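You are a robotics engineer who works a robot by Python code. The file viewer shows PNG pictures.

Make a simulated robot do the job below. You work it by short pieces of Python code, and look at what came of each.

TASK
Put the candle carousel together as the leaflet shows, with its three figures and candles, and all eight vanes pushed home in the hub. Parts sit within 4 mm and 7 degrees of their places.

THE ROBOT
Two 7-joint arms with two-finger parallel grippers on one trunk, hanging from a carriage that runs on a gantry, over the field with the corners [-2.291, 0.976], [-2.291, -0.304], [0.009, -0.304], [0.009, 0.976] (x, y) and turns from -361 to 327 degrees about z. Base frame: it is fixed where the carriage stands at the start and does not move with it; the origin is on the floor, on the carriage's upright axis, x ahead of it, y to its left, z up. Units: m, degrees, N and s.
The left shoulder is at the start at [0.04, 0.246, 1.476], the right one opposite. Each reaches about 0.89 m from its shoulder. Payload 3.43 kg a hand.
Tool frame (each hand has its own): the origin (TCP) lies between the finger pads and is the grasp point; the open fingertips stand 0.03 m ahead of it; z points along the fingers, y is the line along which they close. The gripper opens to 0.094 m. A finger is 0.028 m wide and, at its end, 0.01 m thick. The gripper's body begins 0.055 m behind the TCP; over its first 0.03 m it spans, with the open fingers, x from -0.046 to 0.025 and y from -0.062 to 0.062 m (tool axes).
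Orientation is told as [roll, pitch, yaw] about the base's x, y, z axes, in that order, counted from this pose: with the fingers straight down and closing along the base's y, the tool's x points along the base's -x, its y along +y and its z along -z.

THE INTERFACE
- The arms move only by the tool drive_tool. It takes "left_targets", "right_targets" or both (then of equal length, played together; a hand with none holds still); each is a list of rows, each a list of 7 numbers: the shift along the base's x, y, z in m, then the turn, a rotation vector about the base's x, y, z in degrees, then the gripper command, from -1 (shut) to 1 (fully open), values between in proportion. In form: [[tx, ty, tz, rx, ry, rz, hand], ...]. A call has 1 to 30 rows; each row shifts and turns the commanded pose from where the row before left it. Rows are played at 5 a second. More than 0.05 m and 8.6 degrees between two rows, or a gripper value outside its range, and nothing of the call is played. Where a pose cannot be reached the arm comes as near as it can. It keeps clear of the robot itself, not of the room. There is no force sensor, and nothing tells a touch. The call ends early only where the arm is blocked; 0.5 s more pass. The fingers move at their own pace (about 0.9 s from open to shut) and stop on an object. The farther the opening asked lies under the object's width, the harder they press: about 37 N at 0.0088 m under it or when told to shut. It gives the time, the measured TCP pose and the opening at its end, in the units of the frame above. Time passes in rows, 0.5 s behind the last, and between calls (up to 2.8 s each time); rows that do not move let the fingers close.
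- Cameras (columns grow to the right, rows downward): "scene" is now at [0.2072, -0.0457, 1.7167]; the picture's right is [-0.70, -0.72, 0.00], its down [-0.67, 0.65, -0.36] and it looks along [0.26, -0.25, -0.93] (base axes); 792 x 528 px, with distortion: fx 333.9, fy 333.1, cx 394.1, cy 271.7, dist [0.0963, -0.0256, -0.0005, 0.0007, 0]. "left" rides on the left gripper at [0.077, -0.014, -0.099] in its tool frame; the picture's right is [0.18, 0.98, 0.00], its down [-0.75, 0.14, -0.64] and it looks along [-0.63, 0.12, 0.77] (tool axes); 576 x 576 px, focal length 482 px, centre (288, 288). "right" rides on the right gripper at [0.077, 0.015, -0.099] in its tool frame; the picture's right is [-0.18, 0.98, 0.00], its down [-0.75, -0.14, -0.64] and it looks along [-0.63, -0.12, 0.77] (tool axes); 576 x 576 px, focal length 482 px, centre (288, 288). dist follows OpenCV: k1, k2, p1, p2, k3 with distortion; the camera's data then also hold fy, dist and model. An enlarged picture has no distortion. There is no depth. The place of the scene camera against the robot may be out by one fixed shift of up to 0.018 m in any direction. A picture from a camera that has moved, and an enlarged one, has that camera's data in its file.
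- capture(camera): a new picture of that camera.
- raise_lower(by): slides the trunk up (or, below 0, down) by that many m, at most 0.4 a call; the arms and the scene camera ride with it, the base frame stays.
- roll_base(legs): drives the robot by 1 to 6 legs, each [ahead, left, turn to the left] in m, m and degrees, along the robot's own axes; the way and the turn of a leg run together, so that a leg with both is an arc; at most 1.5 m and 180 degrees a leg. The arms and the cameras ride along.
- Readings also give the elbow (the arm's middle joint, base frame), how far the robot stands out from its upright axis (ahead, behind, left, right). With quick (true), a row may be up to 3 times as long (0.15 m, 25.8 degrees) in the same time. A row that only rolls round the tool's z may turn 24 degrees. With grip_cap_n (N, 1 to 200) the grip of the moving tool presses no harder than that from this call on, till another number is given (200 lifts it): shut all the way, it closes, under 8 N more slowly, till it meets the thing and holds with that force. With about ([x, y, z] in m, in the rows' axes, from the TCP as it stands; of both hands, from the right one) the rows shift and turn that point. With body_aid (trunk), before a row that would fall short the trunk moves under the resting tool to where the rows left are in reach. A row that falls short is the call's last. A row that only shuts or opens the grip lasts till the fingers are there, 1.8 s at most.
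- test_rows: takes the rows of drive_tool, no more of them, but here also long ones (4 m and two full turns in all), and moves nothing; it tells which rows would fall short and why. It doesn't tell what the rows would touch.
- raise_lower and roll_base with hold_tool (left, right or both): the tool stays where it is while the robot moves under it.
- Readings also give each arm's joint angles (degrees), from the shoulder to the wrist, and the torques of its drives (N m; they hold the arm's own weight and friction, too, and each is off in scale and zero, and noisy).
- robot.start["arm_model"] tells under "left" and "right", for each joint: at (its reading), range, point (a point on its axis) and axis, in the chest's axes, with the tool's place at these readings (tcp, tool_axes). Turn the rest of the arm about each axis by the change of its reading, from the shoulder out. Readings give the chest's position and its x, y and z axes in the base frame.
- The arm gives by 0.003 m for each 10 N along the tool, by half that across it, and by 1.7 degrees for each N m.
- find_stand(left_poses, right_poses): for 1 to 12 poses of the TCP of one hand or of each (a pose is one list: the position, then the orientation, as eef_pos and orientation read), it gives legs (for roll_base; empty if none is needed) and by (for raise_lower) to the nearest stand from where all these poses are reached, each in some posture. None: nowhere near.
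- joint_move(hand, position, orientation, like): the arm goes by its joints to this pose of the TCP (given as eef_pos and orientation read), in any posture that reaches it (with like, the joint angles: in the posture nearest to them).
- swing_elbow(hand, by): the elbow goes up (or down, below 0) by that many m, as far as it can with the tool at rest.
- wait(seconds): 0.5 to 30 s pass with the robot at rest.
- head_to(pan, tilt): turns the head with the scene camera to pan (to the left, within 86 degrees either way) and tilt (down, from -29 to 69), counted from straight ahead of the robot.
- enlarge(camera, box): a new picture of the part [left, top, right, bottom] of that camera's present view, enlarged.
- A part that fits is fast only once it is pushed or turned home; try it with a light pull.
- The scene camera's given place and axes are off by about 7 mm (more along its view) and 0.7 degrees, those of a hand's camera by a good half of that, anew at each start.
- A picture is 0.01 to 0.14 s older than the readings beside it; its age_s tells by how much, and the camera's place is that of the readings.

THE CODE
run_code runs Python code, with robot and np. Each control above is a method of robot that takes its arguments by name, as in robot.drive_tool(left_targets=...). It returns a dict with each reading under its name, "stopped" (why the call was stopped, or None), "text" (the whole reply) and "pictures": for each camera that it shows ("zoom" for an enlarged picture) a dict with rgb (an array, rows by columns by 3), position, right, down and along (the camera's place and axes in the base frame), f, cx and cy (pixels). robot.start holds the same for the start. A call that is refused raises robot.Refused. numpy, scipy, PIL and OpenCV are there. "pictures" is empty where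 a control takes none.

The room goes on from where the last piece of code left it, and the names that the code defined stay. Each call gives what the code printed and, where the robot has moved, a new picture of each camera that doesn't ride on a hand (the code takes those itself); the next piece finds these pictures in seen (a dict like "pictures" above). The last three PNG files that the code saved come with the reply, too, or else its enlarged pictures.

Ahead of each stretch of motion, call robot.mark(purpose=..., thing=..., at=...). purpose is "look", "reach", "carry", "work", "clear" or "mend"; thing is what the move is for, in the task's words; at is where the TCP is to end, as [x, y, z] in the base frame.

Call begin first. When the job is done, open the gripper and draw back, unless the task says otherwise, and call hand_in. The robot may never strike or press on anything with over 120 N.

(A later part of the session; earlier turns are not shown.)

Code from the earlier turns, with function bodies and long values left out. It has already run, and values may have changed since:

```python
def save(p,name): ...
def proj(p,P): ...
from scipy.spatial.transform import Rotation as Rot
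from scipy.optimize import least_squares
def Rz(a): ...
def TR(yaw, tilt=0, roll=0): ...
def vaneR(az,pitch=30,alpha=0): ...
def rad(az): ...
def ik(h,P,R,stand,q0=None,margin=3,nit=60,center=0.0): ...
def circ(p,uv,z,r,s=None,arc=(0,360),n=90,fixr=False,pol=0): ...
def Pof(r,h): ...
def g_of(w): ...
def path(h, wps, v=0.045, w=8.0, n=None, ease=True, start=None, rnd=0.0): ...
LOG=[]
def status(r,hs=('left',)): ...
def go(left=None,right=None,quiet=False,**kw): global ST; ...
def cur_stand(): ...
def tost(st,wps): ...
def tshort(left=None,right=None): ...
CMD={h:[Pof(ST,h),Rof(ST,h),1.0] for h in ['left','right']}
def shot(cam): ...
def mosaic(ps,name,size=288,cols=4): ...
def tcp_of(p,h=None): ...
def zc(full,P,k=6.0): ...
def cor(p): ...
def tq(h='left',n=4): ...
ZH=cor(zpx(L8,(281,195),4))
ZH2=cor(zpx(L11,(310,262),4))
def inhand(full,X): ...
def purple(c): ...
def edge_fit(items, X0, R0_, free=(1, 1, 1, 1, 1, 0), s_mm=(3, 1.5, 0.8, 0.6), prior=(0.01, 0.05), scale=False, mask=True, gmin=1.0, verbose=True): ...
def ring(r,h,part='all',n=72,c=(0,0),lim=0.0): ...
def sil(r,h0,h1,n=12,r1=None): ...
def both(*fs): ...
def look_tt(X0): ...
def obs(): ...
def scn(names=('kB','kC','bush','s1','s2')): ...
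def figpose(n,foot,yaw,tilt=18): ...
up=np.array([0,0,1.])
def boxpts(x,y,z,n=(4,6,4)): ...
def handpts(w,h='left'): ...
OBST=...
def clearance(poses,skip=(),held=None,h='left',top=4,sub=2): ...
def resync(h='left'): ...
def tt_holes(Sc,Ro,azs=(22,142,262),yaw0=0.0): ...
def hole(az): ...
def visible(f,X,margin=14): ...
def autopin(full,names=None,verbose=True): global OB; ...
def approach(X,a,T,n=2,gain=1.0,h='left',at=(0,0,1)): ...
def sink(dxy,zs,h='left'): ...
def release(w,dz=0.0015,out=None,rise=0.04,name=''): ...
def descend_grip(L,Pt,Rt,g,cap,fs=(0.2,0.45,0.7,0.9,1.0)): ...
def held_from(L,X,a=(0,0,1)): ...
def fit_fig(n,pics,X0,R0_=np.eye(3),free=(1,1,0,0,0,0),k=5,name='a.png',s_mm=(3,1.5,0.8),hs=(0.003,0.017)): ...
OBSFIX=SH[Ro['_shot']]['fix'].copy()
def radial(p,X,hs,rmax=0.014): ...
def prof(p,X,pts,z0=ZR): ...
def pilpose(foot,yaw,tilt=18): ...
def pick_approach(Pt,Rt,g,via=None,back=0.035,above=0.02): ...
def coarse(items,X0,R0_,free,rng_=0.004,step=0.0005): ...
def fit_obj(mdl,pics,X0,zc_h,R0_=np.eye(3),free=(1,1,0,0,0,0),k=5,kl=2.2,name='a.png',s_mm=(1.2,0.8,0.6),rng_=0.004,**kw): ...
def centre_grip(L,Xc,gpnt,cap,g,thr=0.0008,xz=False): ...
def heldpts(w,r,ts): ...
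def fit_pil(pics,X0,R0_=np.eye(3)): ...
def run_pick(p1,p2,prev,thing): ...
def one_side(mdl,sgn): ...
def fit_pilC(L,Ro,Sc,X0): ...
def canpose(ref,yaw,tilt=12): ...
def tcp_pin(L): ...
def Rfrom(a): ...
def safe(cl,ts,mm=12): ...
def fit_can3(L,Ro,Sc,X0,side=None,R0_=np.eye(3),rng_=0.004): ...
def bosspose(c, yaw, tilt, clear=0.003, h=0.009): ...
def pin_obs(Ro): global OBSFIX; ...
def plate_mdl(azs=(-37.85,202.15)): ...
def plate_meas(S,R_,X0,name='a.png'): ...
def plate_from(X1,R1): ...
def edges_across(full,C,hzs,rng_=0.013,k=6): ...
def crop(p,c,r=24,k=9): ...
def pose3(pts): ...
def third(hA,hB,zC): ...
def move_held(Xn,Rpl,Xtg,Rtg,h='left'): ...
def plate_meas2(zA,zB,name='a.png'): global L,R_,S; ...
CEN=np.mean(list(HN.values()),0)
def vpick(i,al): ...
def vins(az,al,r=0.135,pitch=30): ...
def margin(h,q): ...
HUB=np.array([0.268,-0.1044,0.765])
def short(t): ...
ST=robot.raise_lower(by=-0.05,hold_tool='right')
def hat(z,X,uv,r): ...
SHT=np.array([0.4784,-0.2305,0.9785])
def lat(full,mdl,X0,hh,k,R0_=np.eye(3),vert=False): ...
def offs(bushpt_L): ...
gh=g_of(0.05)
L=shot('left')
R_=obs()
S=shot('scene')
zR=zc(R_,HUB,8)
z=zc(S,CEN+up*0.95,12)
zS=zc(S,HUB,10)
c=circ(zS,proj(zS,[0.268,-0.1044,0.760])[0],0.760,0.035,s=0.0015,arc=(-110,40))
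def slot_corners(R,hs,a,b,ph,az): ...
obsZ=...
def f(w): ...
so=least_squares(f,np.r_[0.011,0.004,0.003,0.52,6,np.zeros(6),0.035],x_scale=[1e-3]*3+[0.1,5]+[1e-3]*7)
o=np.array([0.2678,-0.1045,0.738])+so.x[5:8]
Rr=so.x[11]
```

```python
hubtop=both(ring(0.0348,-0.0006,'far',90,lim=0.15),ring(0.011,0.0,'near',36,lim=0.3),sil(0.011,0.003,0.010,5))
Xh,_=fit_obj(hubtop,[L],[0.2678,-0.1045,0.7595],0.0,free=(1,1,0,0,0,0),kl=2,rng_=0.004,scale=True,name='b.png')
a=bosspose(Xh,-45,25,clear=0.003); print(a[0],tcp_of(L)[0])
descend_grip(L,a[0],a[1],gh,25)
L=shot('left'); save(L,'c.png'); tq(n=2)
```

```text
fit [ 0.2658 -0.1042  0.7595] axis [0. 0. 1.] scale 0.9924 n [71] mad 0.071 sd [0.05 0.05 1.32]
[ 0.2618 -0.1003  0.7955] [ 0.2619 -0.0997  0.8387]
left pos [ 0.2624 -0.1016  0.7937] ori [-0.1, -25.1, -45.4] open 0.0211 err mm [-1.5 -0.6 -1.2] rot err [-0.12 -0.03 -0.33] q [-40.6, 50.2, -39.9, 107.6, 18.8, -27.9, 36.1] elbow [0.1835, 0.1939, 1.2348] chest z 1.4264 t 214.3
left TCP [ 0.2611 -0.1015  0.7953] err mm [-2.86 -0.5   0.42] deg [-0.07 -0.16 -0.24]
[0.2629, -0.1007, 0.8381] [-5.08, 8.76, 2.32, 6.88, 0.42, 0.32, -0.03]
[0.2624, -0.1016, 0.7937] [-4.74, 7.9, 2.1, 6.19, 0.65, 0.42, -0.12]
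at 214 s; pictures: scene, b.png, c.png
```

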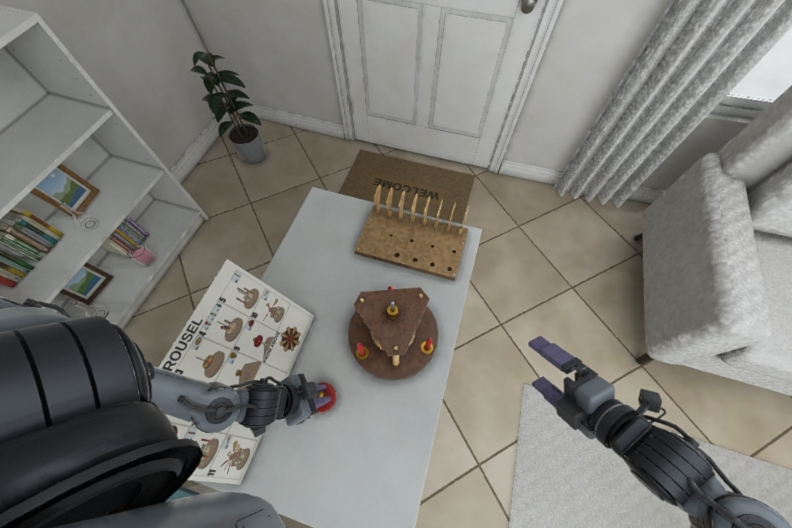

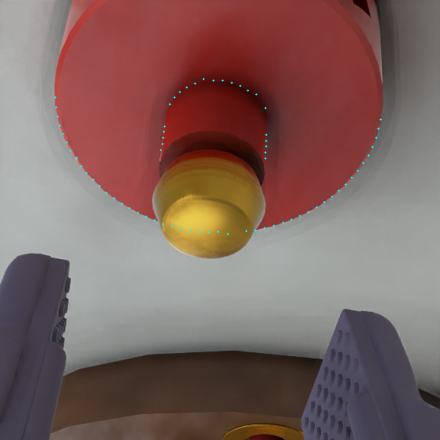

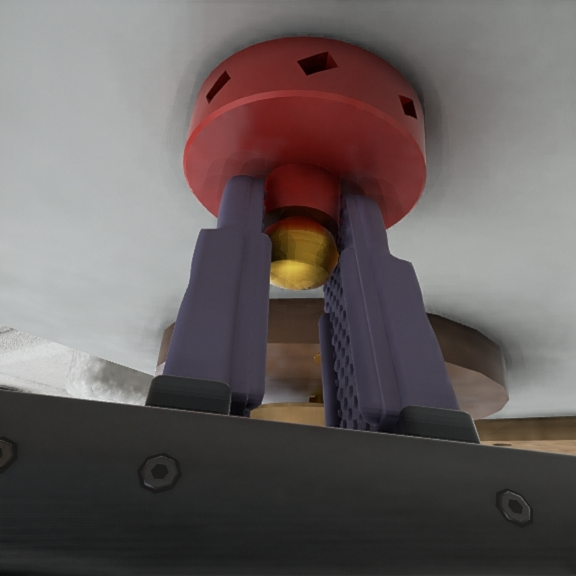

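```python
HD=dict(R=0.035,H=0.020,a=0.00415,b=0.00262,ph=np.radians(30),ch=0.0008)
def slot_edges(az,n=5,D=None):
    D=D or HD; R,a,b,ph=D['R'],D['a'],D['b'],D['ph']; r=rad(az); t=rad(az+90); P=[];T=[]
    def pt(u,v):
        s=u*np.cos(ph)-v*np.sin(ph); return r*np.sqrt(R*R-s*s)+t*s+up*(u*np.sin(ph)+v*np.cos(ph))
    for sg in (-1,1):
        for u in np.linspace(-0.8,0.8,n+2)*a: P.append(pt(u,sg*b)); T.append(pt(u+1e-4,sg*b)-pt(u,sg*b))
        for v in np.linspace(-0.7,0.7,n)*b: P.append(pt(sg*a,v)); T.append(pt(sg*a,v+1e-4)-pt(sg*a,v))
    T=np.array(T); return np.array(P),T/np.linalg.norm(T,axis=1)[:,None]
def slots(ks=range(8),lim=0.35,D=None):
    def fn(X,R,p):
        c=R.T@(p['position']-X); P=[np.zeros((0,3))];T=[np.zeros((0,3))]
        for k in ks:
            v=c-rad(45*k)*0.035
            if v@rad(45*k)/np.linalg.norm(v)>lim: a_,b_=slot_edges(45*k,D=D); P.append(a_); T.append(b_)
        return np.vstack(P),np.vstack(T)
    return fn
def hubm(D=None,ks=range(8),far=True):
    D=D or HD; R,H,ch=D['R'],D['H'],D['ch']
    fs=[ring(R,-H/2+ch,'near',90,lim=0.25),ring(R,H/2-ch,'near',90,lim=0.3),sil(R,-H/2+0.003,H/2-0.003,6),slots(ks,D=D)]
    if far: fs.append(ring(R-ch*0.5,H/2-ch*0.5,'far',90,lim=0.05))
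    return both(*fs)
P_,R__=tcp_of(L); X0=np.array([0.2662,-0.1045,0.7495])
z=zc(L,X0,2.0); X0=coarse([(z,hubm())],X0,Rz(6.3),(1,1,1,0,0,0),0.003)
Xh,Rh=edge_fit([(z,hubm())],X0,Rz(6.3),free=(1,1,1,1,1,1),s_mm=(1.5,1,0.6,0.4),prior=(0.003,0.05))
print(np.degrees(Rot.from_matrix(Rh).as_rotvec()),inhand(L,Xh))
z2=zc(L,Xh+rad(141)*0.035,6); Pb_,_=hubm()(Xh,Rh,z2); z2['_ov']=[proj(z2,Xh+Pb_@Rh.T)]
mosaic([z,z2],'a.png',576,2)
```

```text
fit [ 0.2667 -0.1065  0.7478] axis [-0.0029  0.0023  1.    ] scale 1.0000 n [150] mad 0.067 sd [0.08 0.07 0.09 1.86 1.79 2.07]
[-0.1407 -0.1569  6.0778] [0.0134 0.0004 0.0462]
at 214 s; pictures: a.png
```

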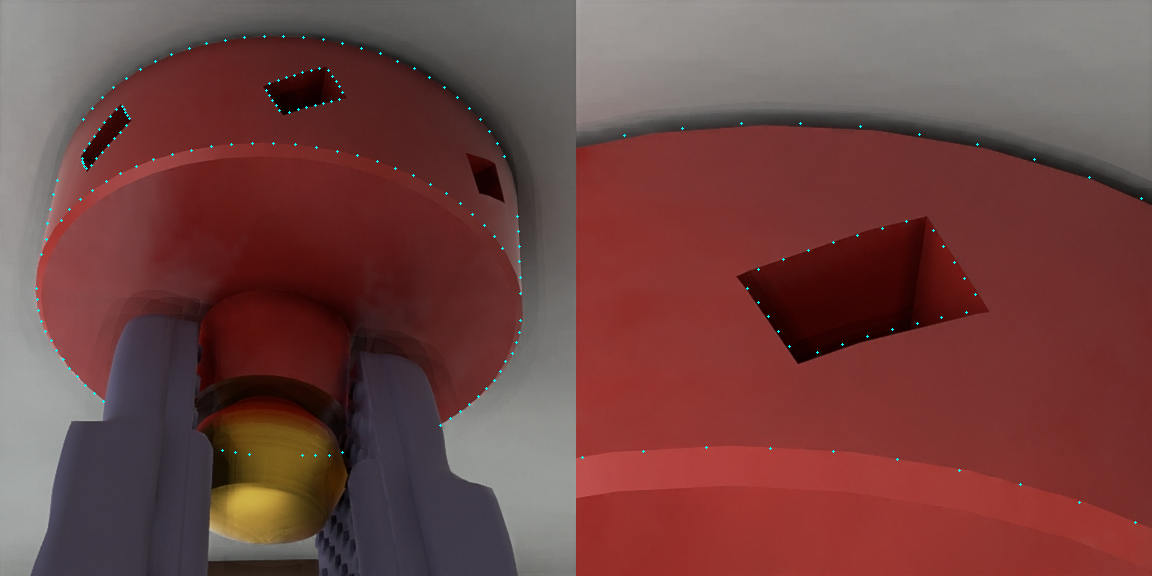

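```python
HH=dict(p=inhand(L,Xh),R=R__.T@Rh); HZ=0.972
def vpick(i,al,zp=0.876): 
    R=TR(0,al); return np.array([0.865,-0.054-0.04*i,zp])-R[:,2]*0.018,R
def vins(az,al,r=0.151,pitch=30):
    R=vaneR(az,pitch,al); return CEN+rad(az)*r+up*HZ-R[:,2]*0.018,R
def bestm(h,P,R,st,seeds):
    # best joint margin over the null space, from several seeds
    b=(-1,None)
    for q0 in seeds:
        q,e,pts=ik(h,P,R,st,np.array(q0,float),margin=1)
        if e<1e-3:
            m=margin(h,q)
            if m>b[0]: b=(m,q,pts)
    return b
seeds=[[58,84,-106,65,-54,98,110],[-21,77,-36,55,-33,100,119],[20,80,-70,60,-50,95,110],[0,75,-50,55,-40,100,115],[-46,68,-2,58,-69,93,90],[40,70,-90,45,-30,100,130],[70,62,-120,52,-20,100,140]]
for st in [(0.009,-0.28,-45,1.33),(0.009,-0.24,-50,1.32),(0.009,-0.20,-55,1.30),(0.009,-0.24,-60,1.36),(0.009,-0.30,-55,1.38),(0.009,-0.16,-60,1.28),(0.009,-0.20,-70,1.36)]:
    pk=[bestm('left',*vpick(i,15),st,[[31,32,46,38,1,-66,-10],[51,31,-4,31,-20,-65,40]]) for i in (0,7)]
    print(st,'pick',[(round(b[0]),round(b[1][3])) if b[1] is not None else None for b in pk],'ins',{az:[round(bestm('left',*vins(az,15,r),st,seeds)[0]) for r in (0.151,0.19)] for az in (35,45,55,65)})
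```

```text
(0.009, -0.28, -45, 1.33) pick [(38, 42), (36, 38)] ins {35: [13, 4], 45: [21, 13], 55: [20, 19], 65: [2, 4]}
(0.009, -0.24, -50, 1.32) pick [(34, 50), (40, 42)] ins {35: [17, 10], 45: [24, 17], 55: [1, 16], 65: [1, 1]}
(0.009, -0.2, -55, 1.3) pick [(30, 57), (38, 44)] ins {35: [21, 14], 45: [8, 17], 55: [2, 7], 65: [2, 1]}
(0.009, -0.24, -60, 1.36) pick [(38, 58), (43, 45)] ins {35: [14, 6], 45: [15, 9], 55: [7, 11], 65: [1, 2]}
(0.009, -0.3, -55, 1.38) pick [(44, 47), (44, 46)] ins {35: [7, -1], 45: [12, 4], 55: [14, 8], 65: [10, 10]}
(0.009, -0.16, -60, 1.28) pick [(29, 63), (34, 47)] ins {35: [21, 14], 45: [8, 10], 55: [1, 6], 65: [2, 1]}
(0.009, -0.2, -70, 1.36) pick [(36, 62), (43, 50)] ins {35: [9, 4], 45: [9, 4], 55: [1, 3], 65: [1, 1]}
at 214 s; pictures: none, as the robot has not moved
```

```python
def slerp(Ra,Rb,t): return Rot.from_rotvec(Rot.from_matrix(Rb@Ra.T).as_rotvec()*t).as_matrix()@Ra
for st in [(0.009,-0.26,-47,1.32),(0.009,-0.24,-50,1.32),(0.009,-0.28,-45,1.33)]:
    for az in (40,47,55):
        res=[]
        for i in (0,7):
            Pp,Rp=vpick(i,15); Pi,Ri=vins(az,15,0.185); Ph_,_=vins(az,15,0.151)
            w=[(Pp+up*0.15,Rp,0),(Pp,Rp,0),(Pp+up*0.06,Rp,0),((Pp+Pi)/2+[0,0.02,0.09],slerp(Rp,Ri,0.5),0),(Pi,Ri,0),(Ph_,Ri,0),(Pi,Ri,0)]
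            res.append(short(tshort(tost(st,w))))
        print(st,az,res)
```

```text
(0.009, -0.26, -47, 1.32) 40 ['ok', 'ok']
(0.009, -0.26, -47, 1.32) 47 ['ok', 'ok']
(0.009, -0.26, -47, 1.32) 55 ['ok', 'ok']
(0.009, -0.24, -50, 1.32) 40 ['ok', 'ok']
(0.009, -0.24, -50, 1.32) 47 ['ok', 'row 5, 6, 7 (row 5: joint 3 at its end (1 is at the shoulder); short by 0.027 m and 8.0 degrees; another posture of the arm reache']
(0.009, -0.24, -50, 1.32) 55 ['row 5, 6, 7 (row 5: joint 3 at its end (1 is at the shoulder); short by 0.009 m and 3.0 degrees; another posture of the arm reache', 'ok']
(0.009, -0.28, -45, 1.33) 40 ['ok', 'ok']
(0.009, -0.28, -45, 1.33) 47 ['ok', 'ok']
(0.009, -0.28, -45, 1.33) 55 ['ok', 'ok']
at 214 s; pictures: scene
```

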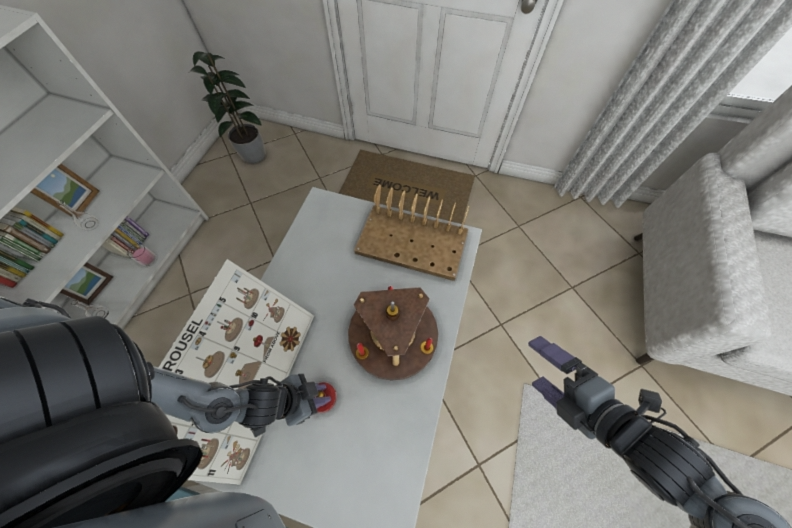

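```python
SHT=np.array([0.4801,-0.2282,0.979]); OBST['shaft']=(SHT[0],SHT[1],0.004,0.979); OBST.pop('hub',None); OBST.pop('knob',None)
resync('left'); P0,R0c,_=CMD['left']; Rn=Rz(5.0)@HH['R'].T
Pn=SHT+up*(0.007+0.010)-Rn@HH['p']
p=path('left',[(P0+[0.01,-0.005,0.08],R0c,-1),(Pn+[-0.135,0.06,-0.06],Rn,-1),(Pn+[-0.055,0.022,0.004],Rn,-1),(Pn,Rn,-1)],v=0.04)
HUBH=dict(w=0.021,pts=[('hub',HH['p']+np.array([HH['R']@(rad(t)*r-up*0.01) for t in range(0,360,10) for r in (0.012,0.024,0.035)]),0)])
print(len(p),tshort(p+[(Pn-up*0.03,Rn,-1)]),clearance(p,held=HUBH,skip=('table',),top=5,sub=4))
robot.mark(purpose='carry',thing='hub',at=[float(x) for x in Pn-up*0.025]); go(p)
L=shot('left'); R_=obs(); S=shot('scene'); autopin(S)
mosaic([L,zc(R_,SHT,5),zc(S,SHT+up*0.01,8)],'a.png',480,3)
```

```text
12 every row is in reach shaft 8 (hub, row 11); top_B0 45 (hub, row 7); top_B1 46 (hub, row 7); top_0 47 (hub, row 7); leaflet 50 (cam, row 0)
left pos [ 0.4737 -0.2236  1.0413] ori [0.0, -25.0, -46.2] open 0.0211 err mm [-1.  -0.5 -2.2] rot err [-0.05 -0.02  0.23] q [3.5, 63.8, -21.6, 130.1, -66.9, -41.6, 106.4] elbow [0.3604, 0.1463, 1.2676] chest z 1.4261 t 217.1
scene pin ['kB', 'kC', 's1', 's3', 's4'] [-0.07  0.36  0.08] [-0.034  0.006 -0.014] res 0.34
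at 217 s; pictures: scene, a.png
```

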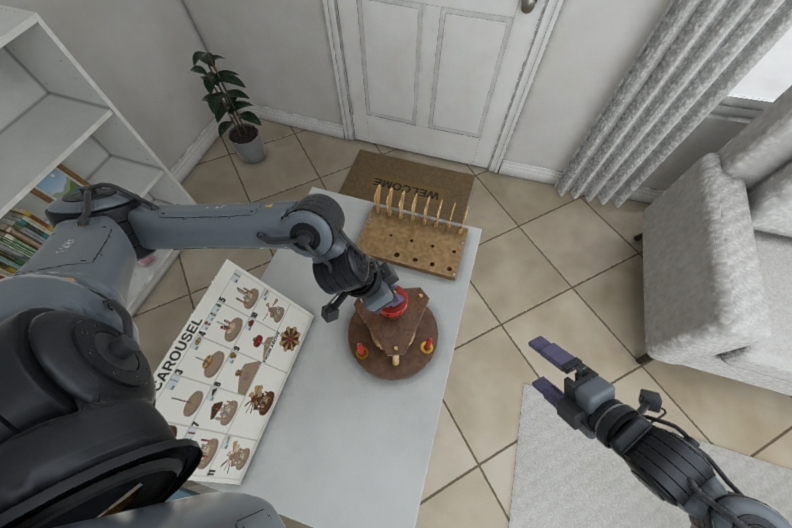

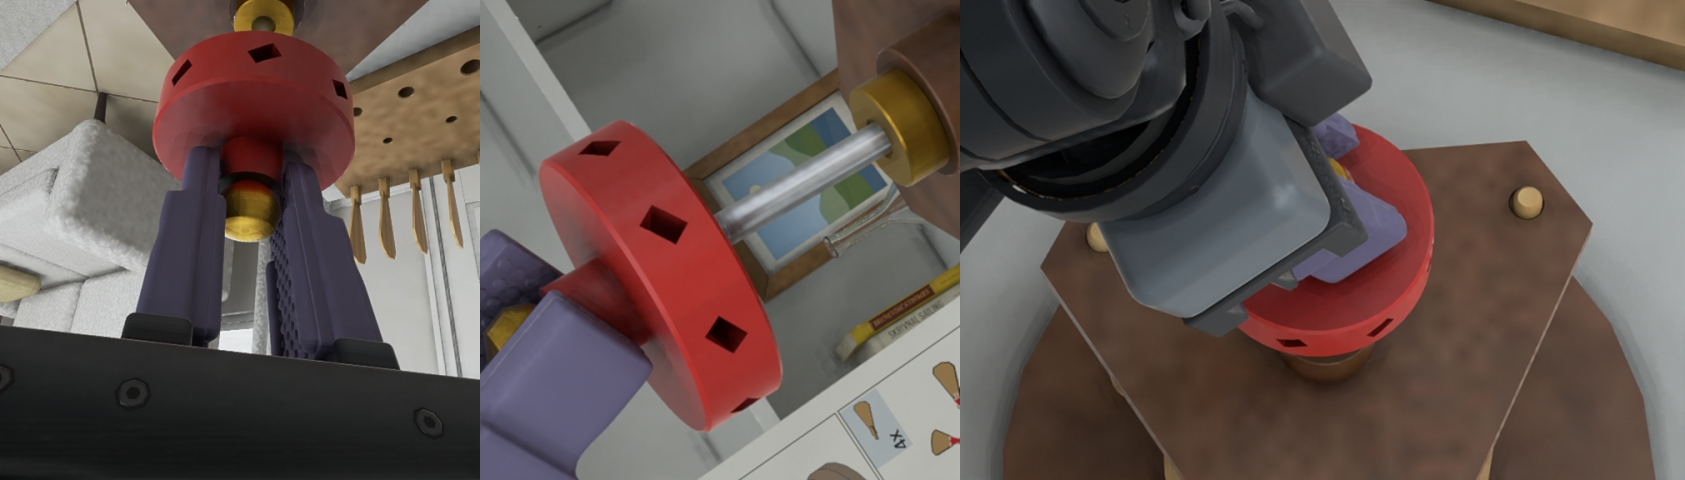

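```python
OBSFIX[:3]+=np.array([-0.985,0.172,0])*0.0011; R_=obs()
edges_across(R_,SHT,(0.929,0.945,0.96,0.972),rng_=0.016)
P_,R__=tcp_of(L); X0=P_+R__@HH['p']; R0h=R__@HH['R']
zL=zc(L,X0,2.0); XhL,RhL=edge_fit([(zL,hubm())],X0,R0h,free=(1,1,1,1,1,1),s_mm=(1,0.6,0.4),prior=(0.003,0.05)); print('inhand',inhand(L,XhL)-HH['p'],np.degrees(Rot.from_matrix(RhL).as_rotvec()))
it=[(zc(R_,X0,5),hubm()),(zc(S,X0,8),hubm())]
X1=coarse(it,X0,R0h,(1,1,1,0,0,0),0.003)
Xh,Rh=edge_fit(it,X1,R0h,free=(1,1,1,1,1,1),s_mm=(1.5,1,0.6,0.5),prior=(0.003,0.02)); print(np.degrees(Rot.from_matrix(Rh).as_rotvec()),'hub-shaft',(Xh-Rh[:,2]*0.01-SHT)*1000)
zb=zc(L,[0.4801,-0.2282,0.9335],6); c=circ(zb,proj(zb,[0.4801,-0.2282,0.9335])[0],0.9335,0.0125,s=0.003); c=circ(zb,c['uv'],0.9335,0.0125,s=0.001); print('bush in L',c,(XhL-c['X'])*1000)
mosaic([it[0][0],it[1][0],zb],'a.png',480,3)
```

```text
z 0.929 [(np.float64(-12.9), 5), (np.float64(-5.5), 3), (np.float64(-0.2), 2), (np.float64(2.6), 3), (np.float64(4.9), 3), (np.float64(11.7), 7), (np.float64(12.6), 13)]
  z 0.945 [(np.float64(-14.2), 22), (np.float64(-11.8), 27), (np.float64(-4.4), 18), (np.float64(-3.1), 13), (np.float64(-0.9), 17), (np.float64(0.7), 7), (np.float64(2.2), 20), (np.float64(3.6), 14), (np.float64(10.1), 30), (np.float64(11.3), 11), (np.float64(12.2), 16), (np.float64(13.2), 12), (np.float64(14.8), 18)]
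  z 0.96 [(np.float64(-13.2), 18), (np.float64(-10.8), 6), (np.float64(-4.4), 5), (np.float64(-3.2), 13), (np.float64(-2.3), 12), (np.float64(-1.0), 14), (np.float64(0.4), 4), (np.float64(2.1), 14), (np.float64(3.3), 10), (np.float64(11.0), 8), (np.float64(12.9), 12)]
  z 0.972 [(np.float64(-12.4), 13), (np.float64(-10.1), 4), (np.float64(-4.4), 5), (np.float64(-3.2), 10), (np.float64(-2.5), 12), (np.float64(-1.1), 20), (np.float64(1.0), 9), (np.float64(2.1), 10), (np.float64(3.2), 6), (np.float64(12.6), 6), (np.float64(13.7), 6)]
  w [-0.984   0.1779  0.    ]
fit [ 0.4799 -0.2278  0.9947] axis [0.0012 0.0035 1.    ] scale 1.0000 n [153] mad 0.065 sd [0.07 0.07 0.08 1.71 1.67 1.87]
inhand [-0.0001 -0.0001  0.0001] [-0.1999  0.0748  4.9573]
fit [ 0.4786 -0.2269  0.9949] axis [ 0.0022 -0.0013  1.    ] scale 1.0000 n [192, 106] mad 0.075 sd [0.03 0.03 0.02 0.88 0.85 1.82]
[0.0789 0.1232 5.1551] hub-shaft [-1.4977  1.3093  5.9031]
bush in L {'uv': array([295.9669, 187.6556]), 'X': array([ 0.4817, -0.2287,  0.9335]), 'r': np.float64(0.012996914839575525), 'mad': np.float64(0.07048276768276215)} [-1.7899  0.9184 61.2494]
at 217 s; pictures: a.png
```

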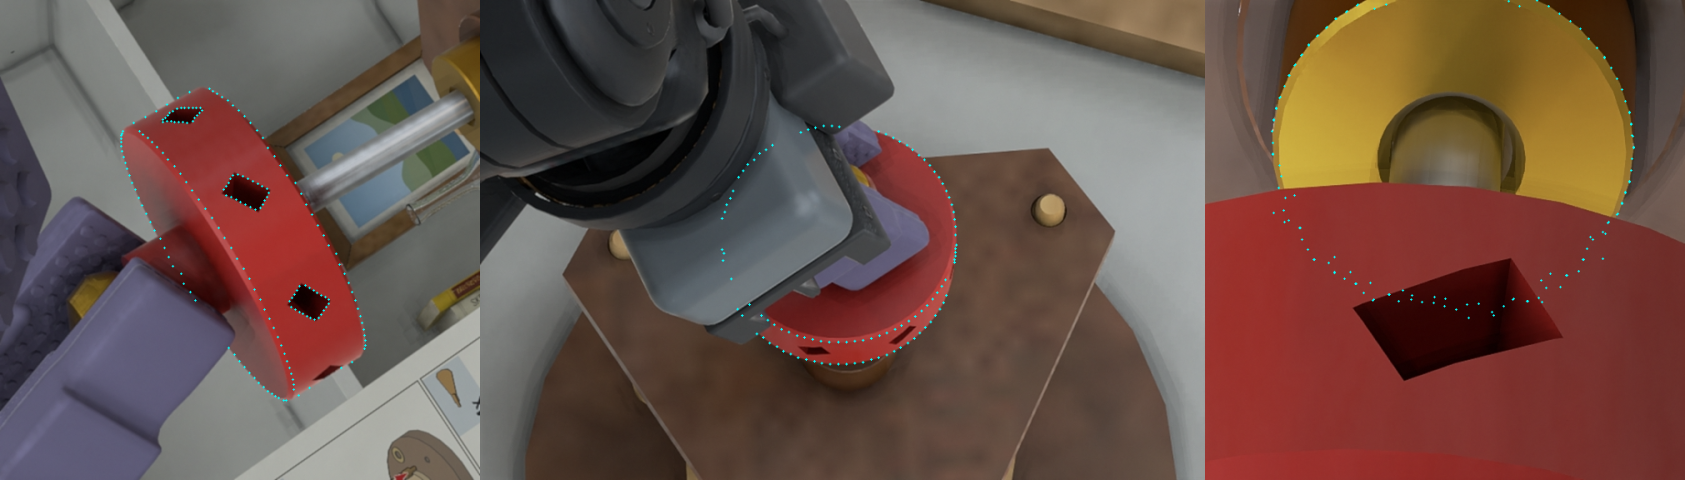

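```python
SHT=np.array([0.4804,-0.2287,0.979])
def hub_meas(X0,R0h,name='a.png',pics=None):
    global L,R_,S
    L=shot('left'); R_=obs(); S=shot('scene'); autopin(S)
    it=[(zc(R_,X0,5),hubm()),(zc(S,X0,8),hubm())]
    X1=coarse(it,X0,R0h,(1,1,1,0,0,0),0.003)
    X,R=edge_fit(it,X1,R0h,free=(1,1,1,1,1,1),s_mm=(1.5,1,0.6,0.5),prior=(0.003,0.02)); print(np.degrees(Rot.from_matrix(R).as_rotvec()),'hub-shaft',(X-R[:,2]*0.01-SHT)*1000)
    mosaic([it[0][0],it[1][0],L],name,440,3); return X,R
go(sink((0.0017,-0.0016),(0.002,0.0035,0.004)))
Xh,Rh=hub_meas(Xh+[0.0017,-0.0016,-0.004],Rh)
```

```text
left pos [ 0.4759 -0.2248  1.0386] ori [0.0, -25.0, -46.2] open 0.0211 err mm [-0.5 -0.1 -0.9] rot err [-0.05 -0.02  0.23] q [3.3, 63.5, -21.7, 129.5, -66.2, -41.7, 105.4] elbow [0.3589, 0.1472, 1.2668] chest z 1.4261 t 217.7
scene pin ['kB', 'kC', 's1', 's3', 's4'] [-0.04  0.4   0.2 ] [-0.022  0.013 -0.019] res 0.31
fit [ 0.4803 -0.2273  0.9918] axis [ 0.0015 -0.0021  1.    ] scale 1.0000 n [191, 107] mad 0.070 sd [0.03 0.03 0.02 0.86 0.83 2.27]
[0.1232 0.08   4.868 ] hub-shaft [-0.1064  1.3728  2.7687]
at 218 s; pictures: scene, a.png
```

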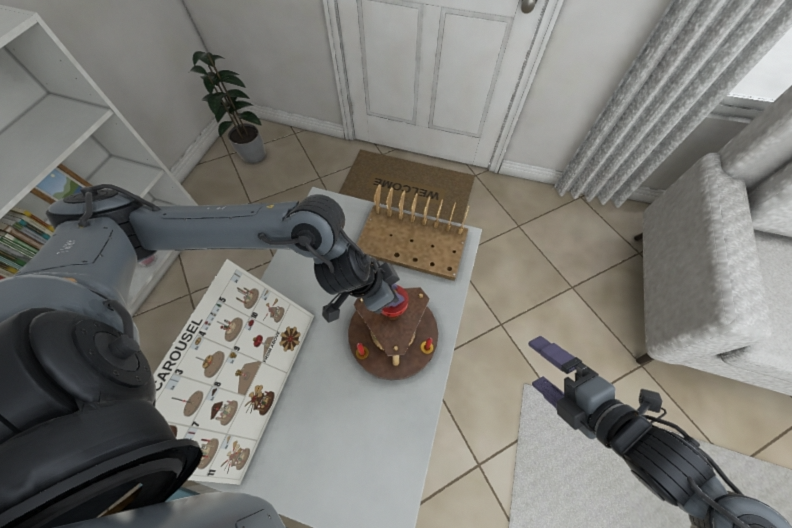

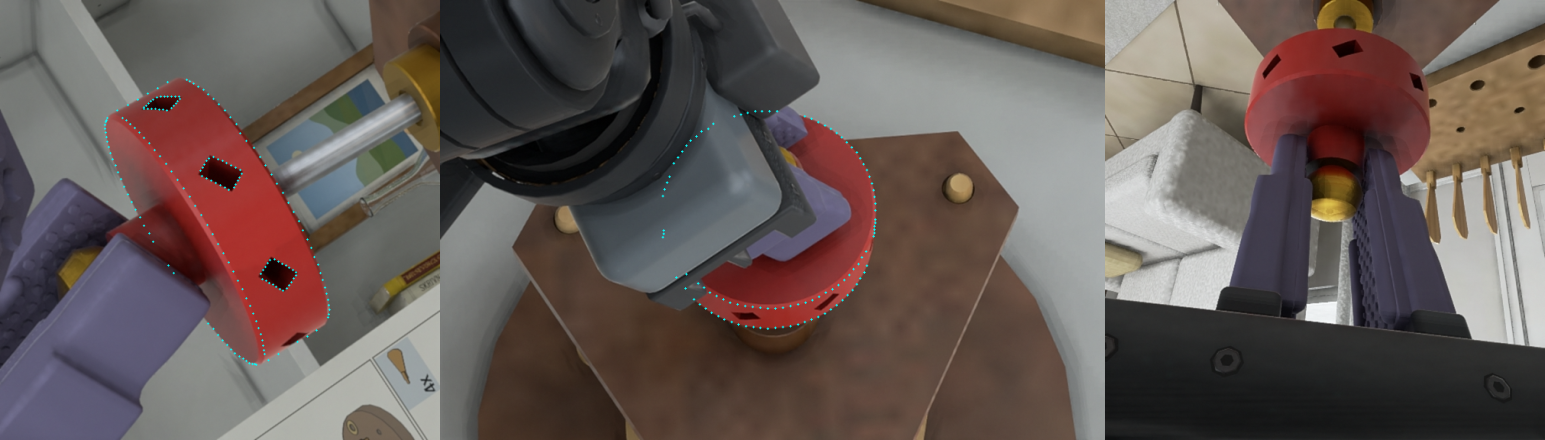

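```python
go(sink((0.0,-0.0012),(0.0005,0.0015,0.004,0.007,0.009))); tq(n=2)
Xh,Rh=hub_meas(Xh+[0,-0.0012,-0.009],Rh)
```

```text
left pos [ 0.4756 -0.2257  1.0301] ori [0.0, -25.0, -46.2] open 0.0211 err mm [-0.8  0.2 -0.4] rot err [-0.05 -0.02  0.23] q [2.6, 62.7, -22.3, 128.4, -64.4, -42.6, 103.3] elbow [0.3552, 0.1469, 1.263] chest z 1.4261 t 219.1
[0.4759, -0.2248, 1.0386] [6.58, 12.83, 8.91, 4.67, 0.93, 0.03, -0.12]
[0.4756, -0.2257, 1.0301] [6.7, 12.13, 8.73, 4.92, 0.91, -0.06, -0.09]
scene pin ['kB', 'kC', 's1', 's3', 's4'] [-0.11  0.45  0.18] [-0.027  0.006 -0.013] res 0.38
fit [ 0.4799 -0.2291  0.9831] axis [ 0.0028 -0.0014  1.    ] scale 1.0000 n [188, 105] mad 0.076 sd [0.03 0.03 0.03 1.03 0.93 2.03]
[0.0864 0.1571 5.2083] hub-shaft [-0.5422 -0.4193 -5.9058]
at 219 s; pictures: scene, a.png
```

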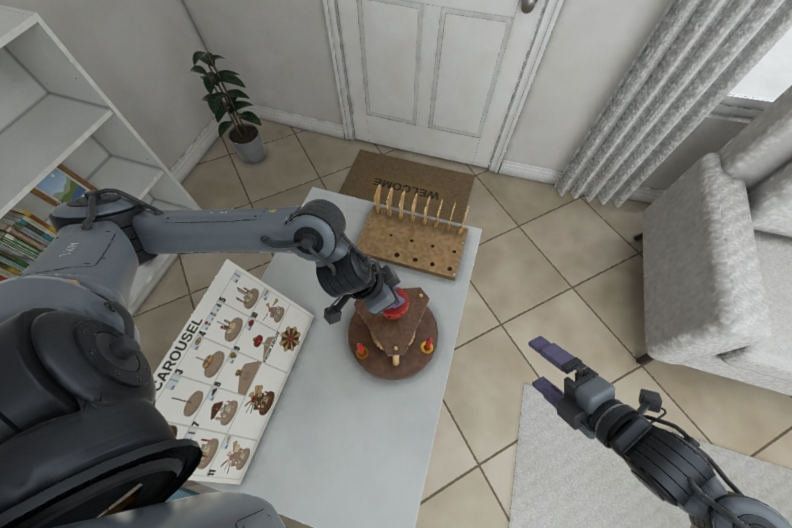

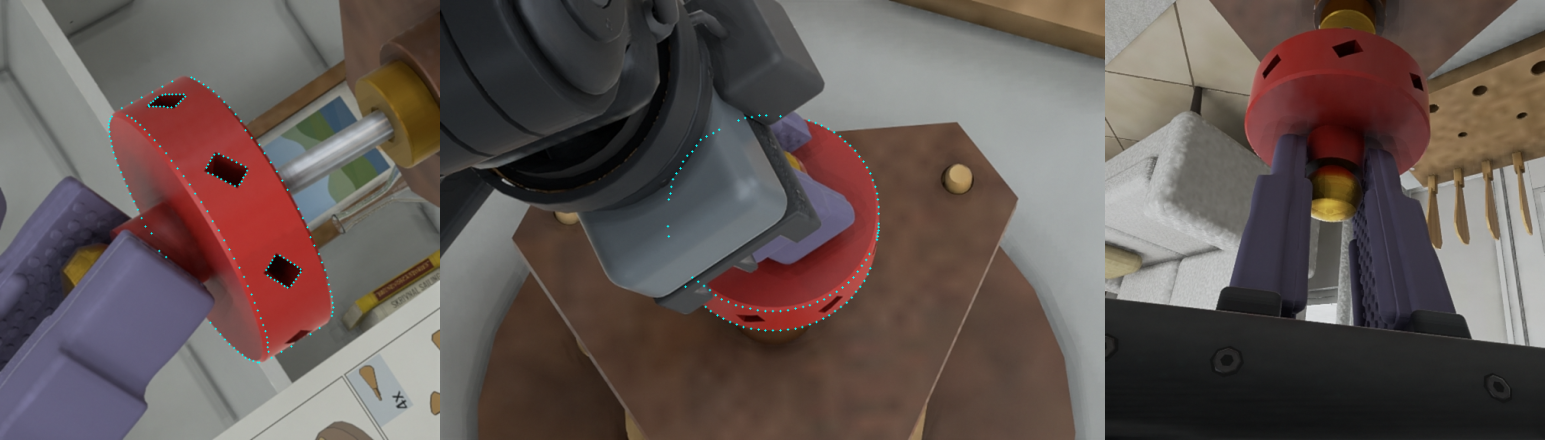

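```python
def jt(h='left'): return np.array(ST[h+'_joint torques'])
t0_=jt(); tot=0
for st_ in (0.008,0.004,0.004,0.004,0.004):
    go(sink((0.0001,0.0001),(st_*0.55,st_)),quiet=True); tot+=st_; d=jt()-t0_; print(round(tot*1000),np.round(d,2),Pof(ST,'left'),np.round((Pof(ST,'left')-CMD['left'][0])*1000,1))
    if d[0]+d[2]+d[3]<-3.0: break
Xh,Rh=hub_meas(Xh+[0,0,-tot+0.0015],Rh)
```

```text
8 [0.14 0.43 0.29 0.5  0.01 0.   0.  ] [ 0.4765 -0.226   1.0208] [-0.  -0.2 -1.7]
12 [-0.23  0.68  0.41  0.3   0.03  0.11  0.03] [ 0.4769 -0.2255  1.0189] [0.3 0.2 0.4]
16 [ 0.88 -0.3  -0.13  0.42 -0.09  0.03  0.05] [ 0.4756 -0.2269  1.0147] [-1.1 -1.3  0.2]
20 [-1.22  0.53 -0.7  -0.17 -0.23  0.16 -0.03] [ 0.4773 -0.2259  1.0121] [ 0.5 -0.4  1.6]
24 [-4.44  0.15 -3.85 -2.59 -1.18  0.07 -0.01] [ 0.4789 -0.2271  1.0116] [ 2.  -1.7  5.1]
scene pin ['kB', 'kC', 's1', 's2', 's3', 's4'] [-0.13  0.5   0.14] [-0.035  0.007 -0.01 ] res 0.29
fit [ 0.4841 -0.2292  0.9611] axis [-0.0065  0.0009  1.    ] scale 1.0000 n [104, 111] mad 0.101 sd [0.03 0.03 0.04 1.43 1.69 2.8 ]
[-0.0696 -0.3671  5.4757] hub-shaft [  3.7352  -0.4591 -27.9004]
at 223 s; pictures: scene, a.png
```

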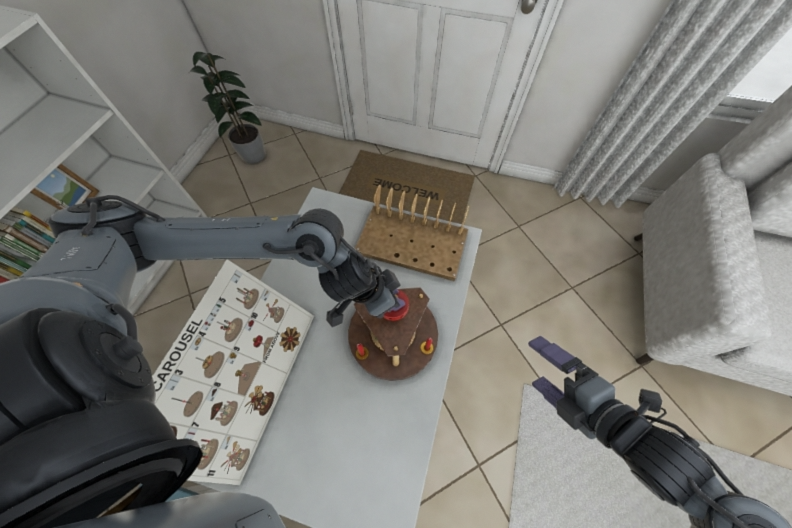

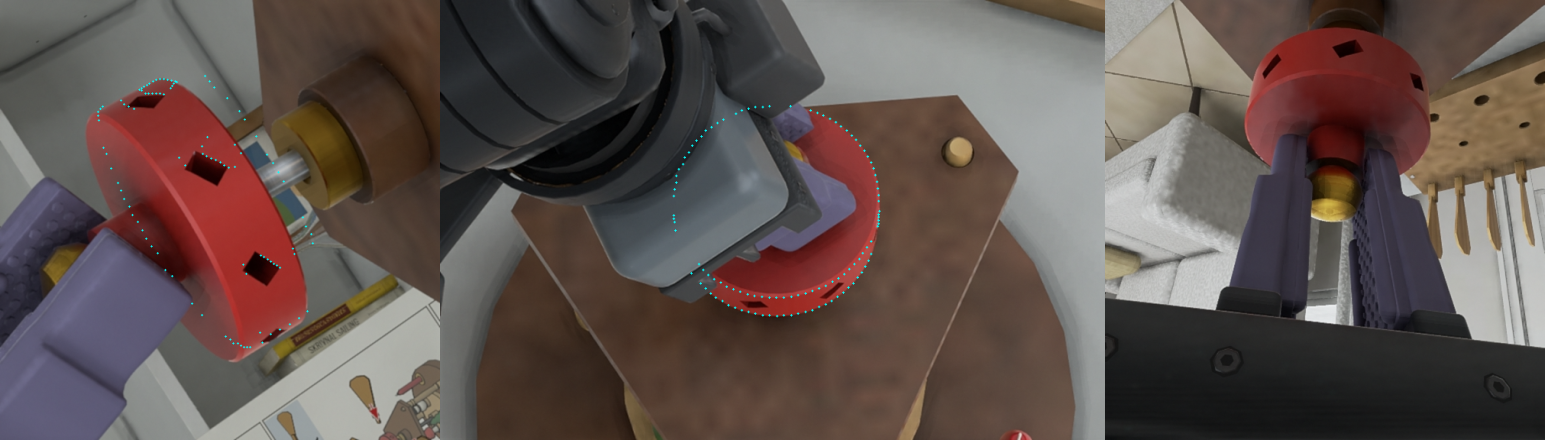

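```python
OBST['hubd']=(0.4803,-0.2285,0.035,0.9755,0.954); OBST['knob']=(0.4803,-0.2285,0.0113,1.009,0.97)
STV=(0.009,-0.28,-45,1.33)
P0,R0c,_=CMD['left']; P1=P0+[-0.0003,0,0.0042]
p1=[(P1,R0c,-1),(P1,R0c,gh),(P1-R0c[:,2]*0.008,R0c,gh),(P1-R0c[:,2]*0.028+up*0.004,R0c,gh),(P1-R0c[:,2]*0.04+up*0.014+[0.008,0.016,0],R0c,gh)]
gv=g_of(0.026); Pp,Rp=vpick(0,15); hov=(Pp+up*0.055+[0,0,0],Rp,gv)
pre=tost(STV,[hov])[0]; print(pre[0],cur_stand())
p2=path('left',[(P1+[0.07,0.11,0.05],slerp(R0c,pre[1],0.3),gh),pre],start=p1[-1],v=0.045)
print(len(p2),short(tshort(p1+p2)),clearance(p1[1:]+p2,skip=('table',),top=6))
print([ (k,np.round(v,3)) for k,v in OBST.items() if k.startswith('v0') or k.startswith('v7')])
```

```text
[0.7817 0.1361 1.0447] (0.0009, -0.2715, -32.3, 1.4263)
12 ok hubd 0 (finger, row 0); knob 13 (finger, row 1); shaft 21 (finger, row 0); bushh 43 (finger, row 0); topboss 53 (finger, row 0); top_0 69 (finger, row 0)
[('v0_0', array([ 0.847, -0.054,  0.005,  0.888])), ('v0_1', array([ 0.865, -0.054,  0.005,  0.888])), ('v0_2', array([ 0.883, -0.054,  0.005,  0.888])), ('v7_0', array([ 0.847, -0.334,  0.005,  0.888])), ('v7_1', array([ 0.865, -0.334,  0.005,  0.888])), ('v7_2', array([ 0.883, -0.334,  0.005,  0.888]))]
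at 223 s; pictures: scene
```

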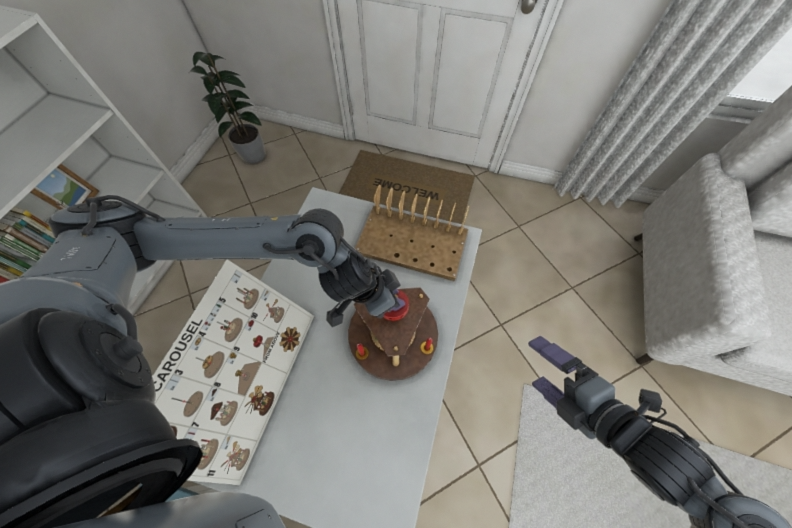

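```python
robot.mark(purpose='clear',thing='hub',at=[float(x) for x in p1[-1][0]]); go(p1,quiet=True)
robot.mark(purpose='reach',thing='first vane',at=[float(x) for x in Pp]); go(p2)
R_=obs(); S=shot('scene'); autopin(S); X0=np.array([0.4803,-0.2285,0.965])
it=[(zc(R_,X0,5),hubm()),(zc(S,X0,8),hubm())]
Xh,Rh=edge_fit(it,coarse(it,X0,Rz(5.2),(1,1,1,0,0,0),0.003),Rz(5.2),free=(1,1,1,1,1,1),s_mm=(1.5,1,0.6,0.5),prior=(0.003,0.02)); print(np.degrees(Rot.from_matrix(Rh).as_rotvec()))
mosaic([i[0] for i in it],'a.png',480,2)
ST=robot.roll_base(legs=[[0.0116,-0.0033,-12.7]],hold_tool='right'); LOG.append(ST['text']); print(ST['stopped'],ST['robot x, y, heading'])
ST=robot.raise_lower(by=round(1.33-ST['chest position'][2],3),hold_tool='right'); LOG.append(ST['text']); print(ST['stopped']); resync('left'); status(ST,('left','right'))
L=shot('left'); R_=obs(); S=shot('scene'); save(L,'b.png'); save(R_,'c.png'); print(hov[0])
```

```text
left pos [0.7831 0.1379 1.0457] ori [-0.1, -15.0, 13.1] open 0.0261 err mm [1.4 1.8 1. ] rot err [-0.09 -0.02  0.37] q [40.8, 64.4, -22.3, 37.7, -69.9, -28.6, 87.8] elbow [0.4299, 0.1056, 1.3213] chest z 1.4215 t 227.4
scene pin ['kB', 'kC', 's1', 's2', 's3', 's4'] [-0.09  0.44  0.09] [-0.034  0.007 -0.007] res 0.34
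fit [ 0.4795 -0.2282  0.9637] axis [ 0.0005 -0.0037  1.    ] scale 1.0000 n [192, 88] mad 0.095 sd [0.04 0.05 0.02 0.78 0.91 2.13]
[0.2108 0.0209 4.8609]
None [0.0082, -0.2799, -44.9]
None
left pos [ 0.861  -0.0525  0.951 ] ori [-0.1, -15.1, 0.5] open 0.0261 err mm [ 0.2 -0.2 -0.5] rot err [-0.06  0.03 -0.02] q [40.7, 64.3, -22.9, 37.3, -69.2, -28.1, 87.5] elbow [0.5081, -0.0098, 1.2321] chest z 1.3328 t 231.9
right pos [ 0.4151 -0.5453  1.0385] ori [-54.7, -1.8, 134.6] open 0.0942 err mm [0.5 2.3 1.1] rot err [0.04 0.   0.19] q [35.1, 2.8, -26.2, 85.5, -83.7, -25.0, -53.5] elbow [0.0145, -0.64, 1.0714] chest z 1.3328 t 231.9
[ 0.8603 -0.054   0.9484]
at 232 s; pictures: scene, a.png, b.png, c.png
```

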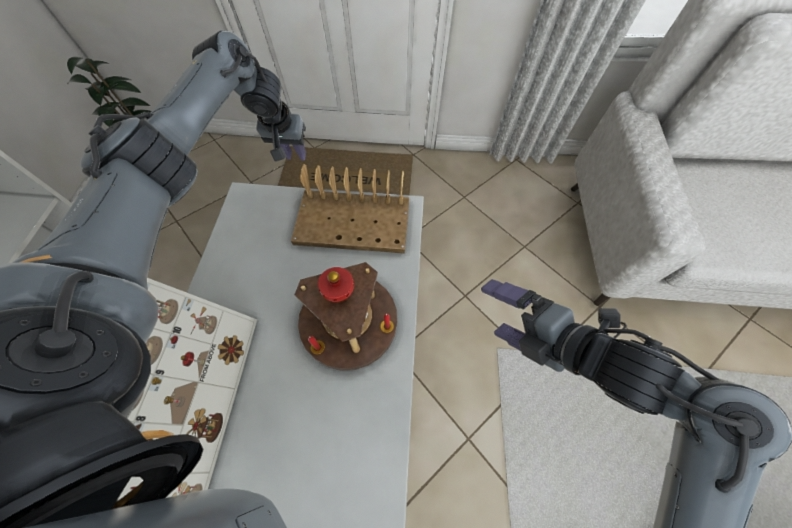

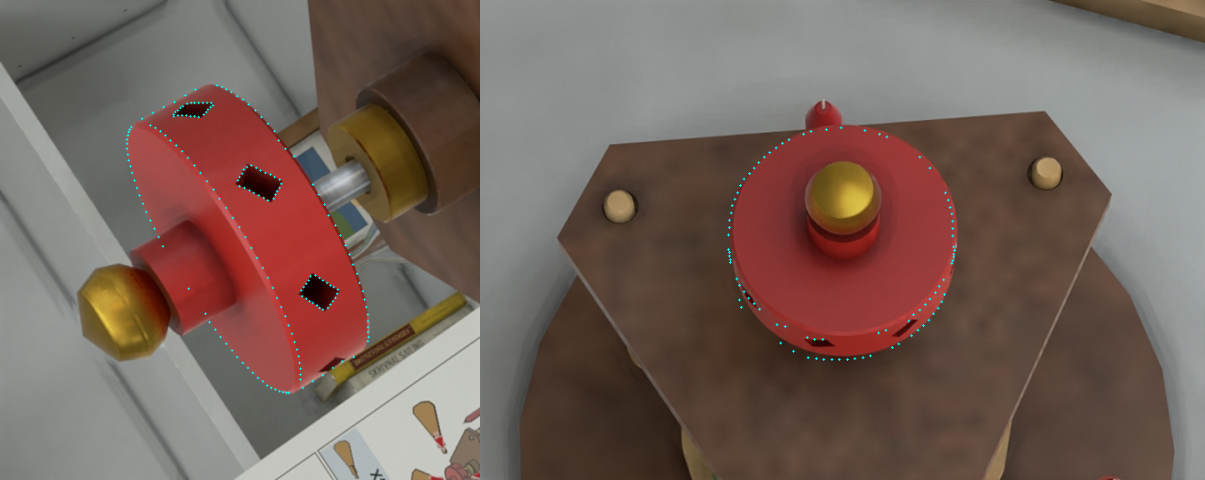

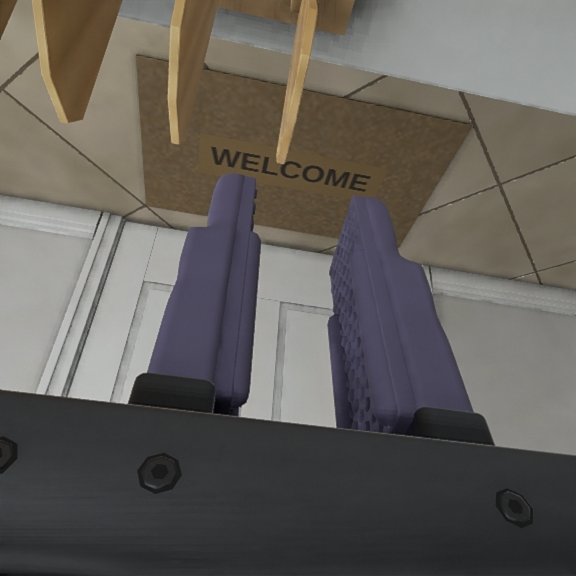

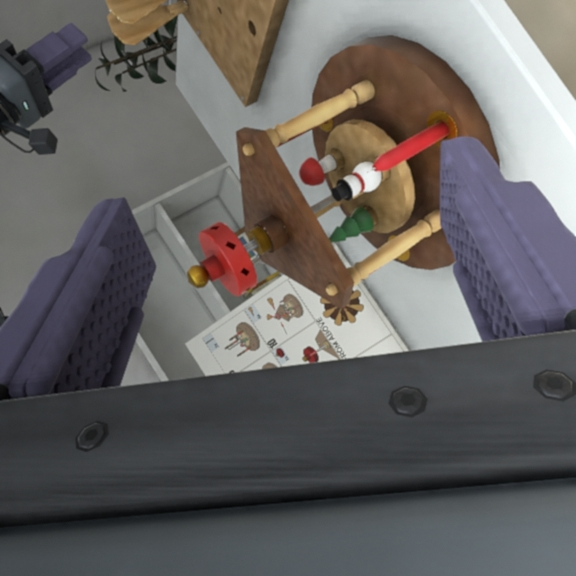

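```python
HUBX=np.array([0.4798,-0.2283,0.9637]); HUBR=Rz(4.9)
autopin(S)
zS=zc(S,[0.865,-0.09,0.83],7); zS2=zc(S,[0.865,-0.29,0.83],7); zR=zc(R_,[0.865,-0.09,0.83],4); zL=zc(L,[0.865,-0.06,0.87],2.5)
save(zS,'a.png'); save(zS2,'b.png'); mosaic([zR,zL],'c.png',576,2)
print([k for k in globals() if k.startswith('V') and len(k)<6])
```

```text
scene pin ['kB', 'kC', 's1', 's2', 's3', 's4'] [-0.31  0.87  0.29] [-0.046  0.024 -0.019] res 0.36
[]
at 232 s; pictures: a.png, b.png, c.png
```

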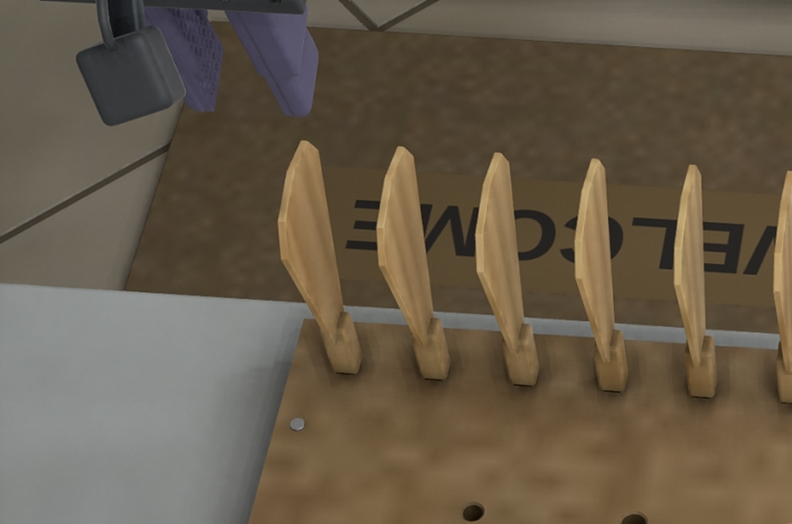

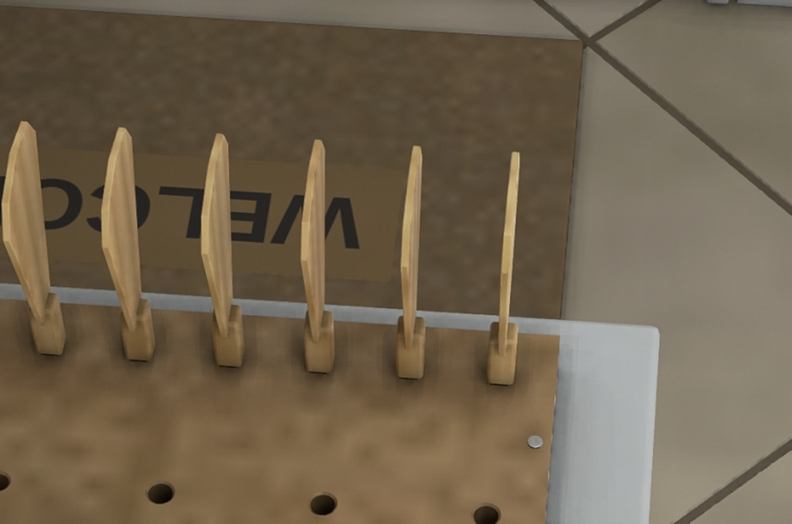

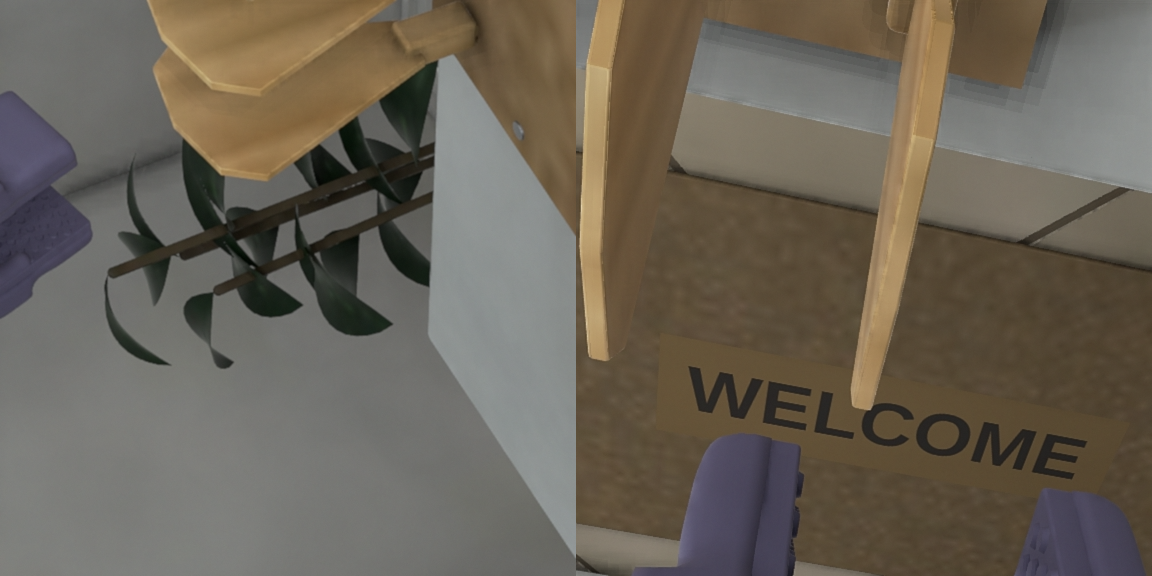

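```python
R_=obs(); it=[(zc(R_,HUBX,5),hubm()),(zc(S,HUBX,7),hubm())]
Xs_,Rs_=edge_fit(it[1:],coarse(it[1:],HUBX,HUBR,(1,1,0,0,0,0),0.002),HUBR,free=(1,1,0,0,0,1),s_mm=(1,0.6,0.5),prior=(0.003,0.02))
Xr_,Rr_=edge_fit(it[:1],coarse(it[:1],HUBX,HUBR,(1,0,1,0,0,0),0.004),HUBR,free=(1,0,1,1,1,1),s_mm=(1.5,1,0.6,0.5),prior=(0.003,0.02)); print(np.degrees(Rot.from_matrix(Rs_).as_rotvec()),np.degrees(Rot.from_matrix(Rr_).as_rotvec()))
OBSFIX[:3]-=(Xr_-HUBX); R_=obs()
zR=zc(R_,[0.865,-0.054,0.83],5); zS=zc(S,[0.865,-0.054,0.83],12)
save(zR,'a.png'); save(zS,'b.png'); mosaic([i[0] for i in it],'c.png',440,2)
```

```text
fit [ 0.4814 -0.2287  0.9637] axis [0. 0. 1.] scale 1.0000 n [174] mad 0.056 sd [0.02 0.02 1.86]
fit [ 0.4787 -0.2283  0.9641] axis [ 0.0028 -0.0012  1.    ] scale 1.0000 n [192] mad 0.072 sd [0.05 0.02 0.83 0.92 2.58]
[0.     0.     4.9945] [0.0749 0.1591 5.2571]
at 232 s; pictures: a.png, b.png, c.png
```

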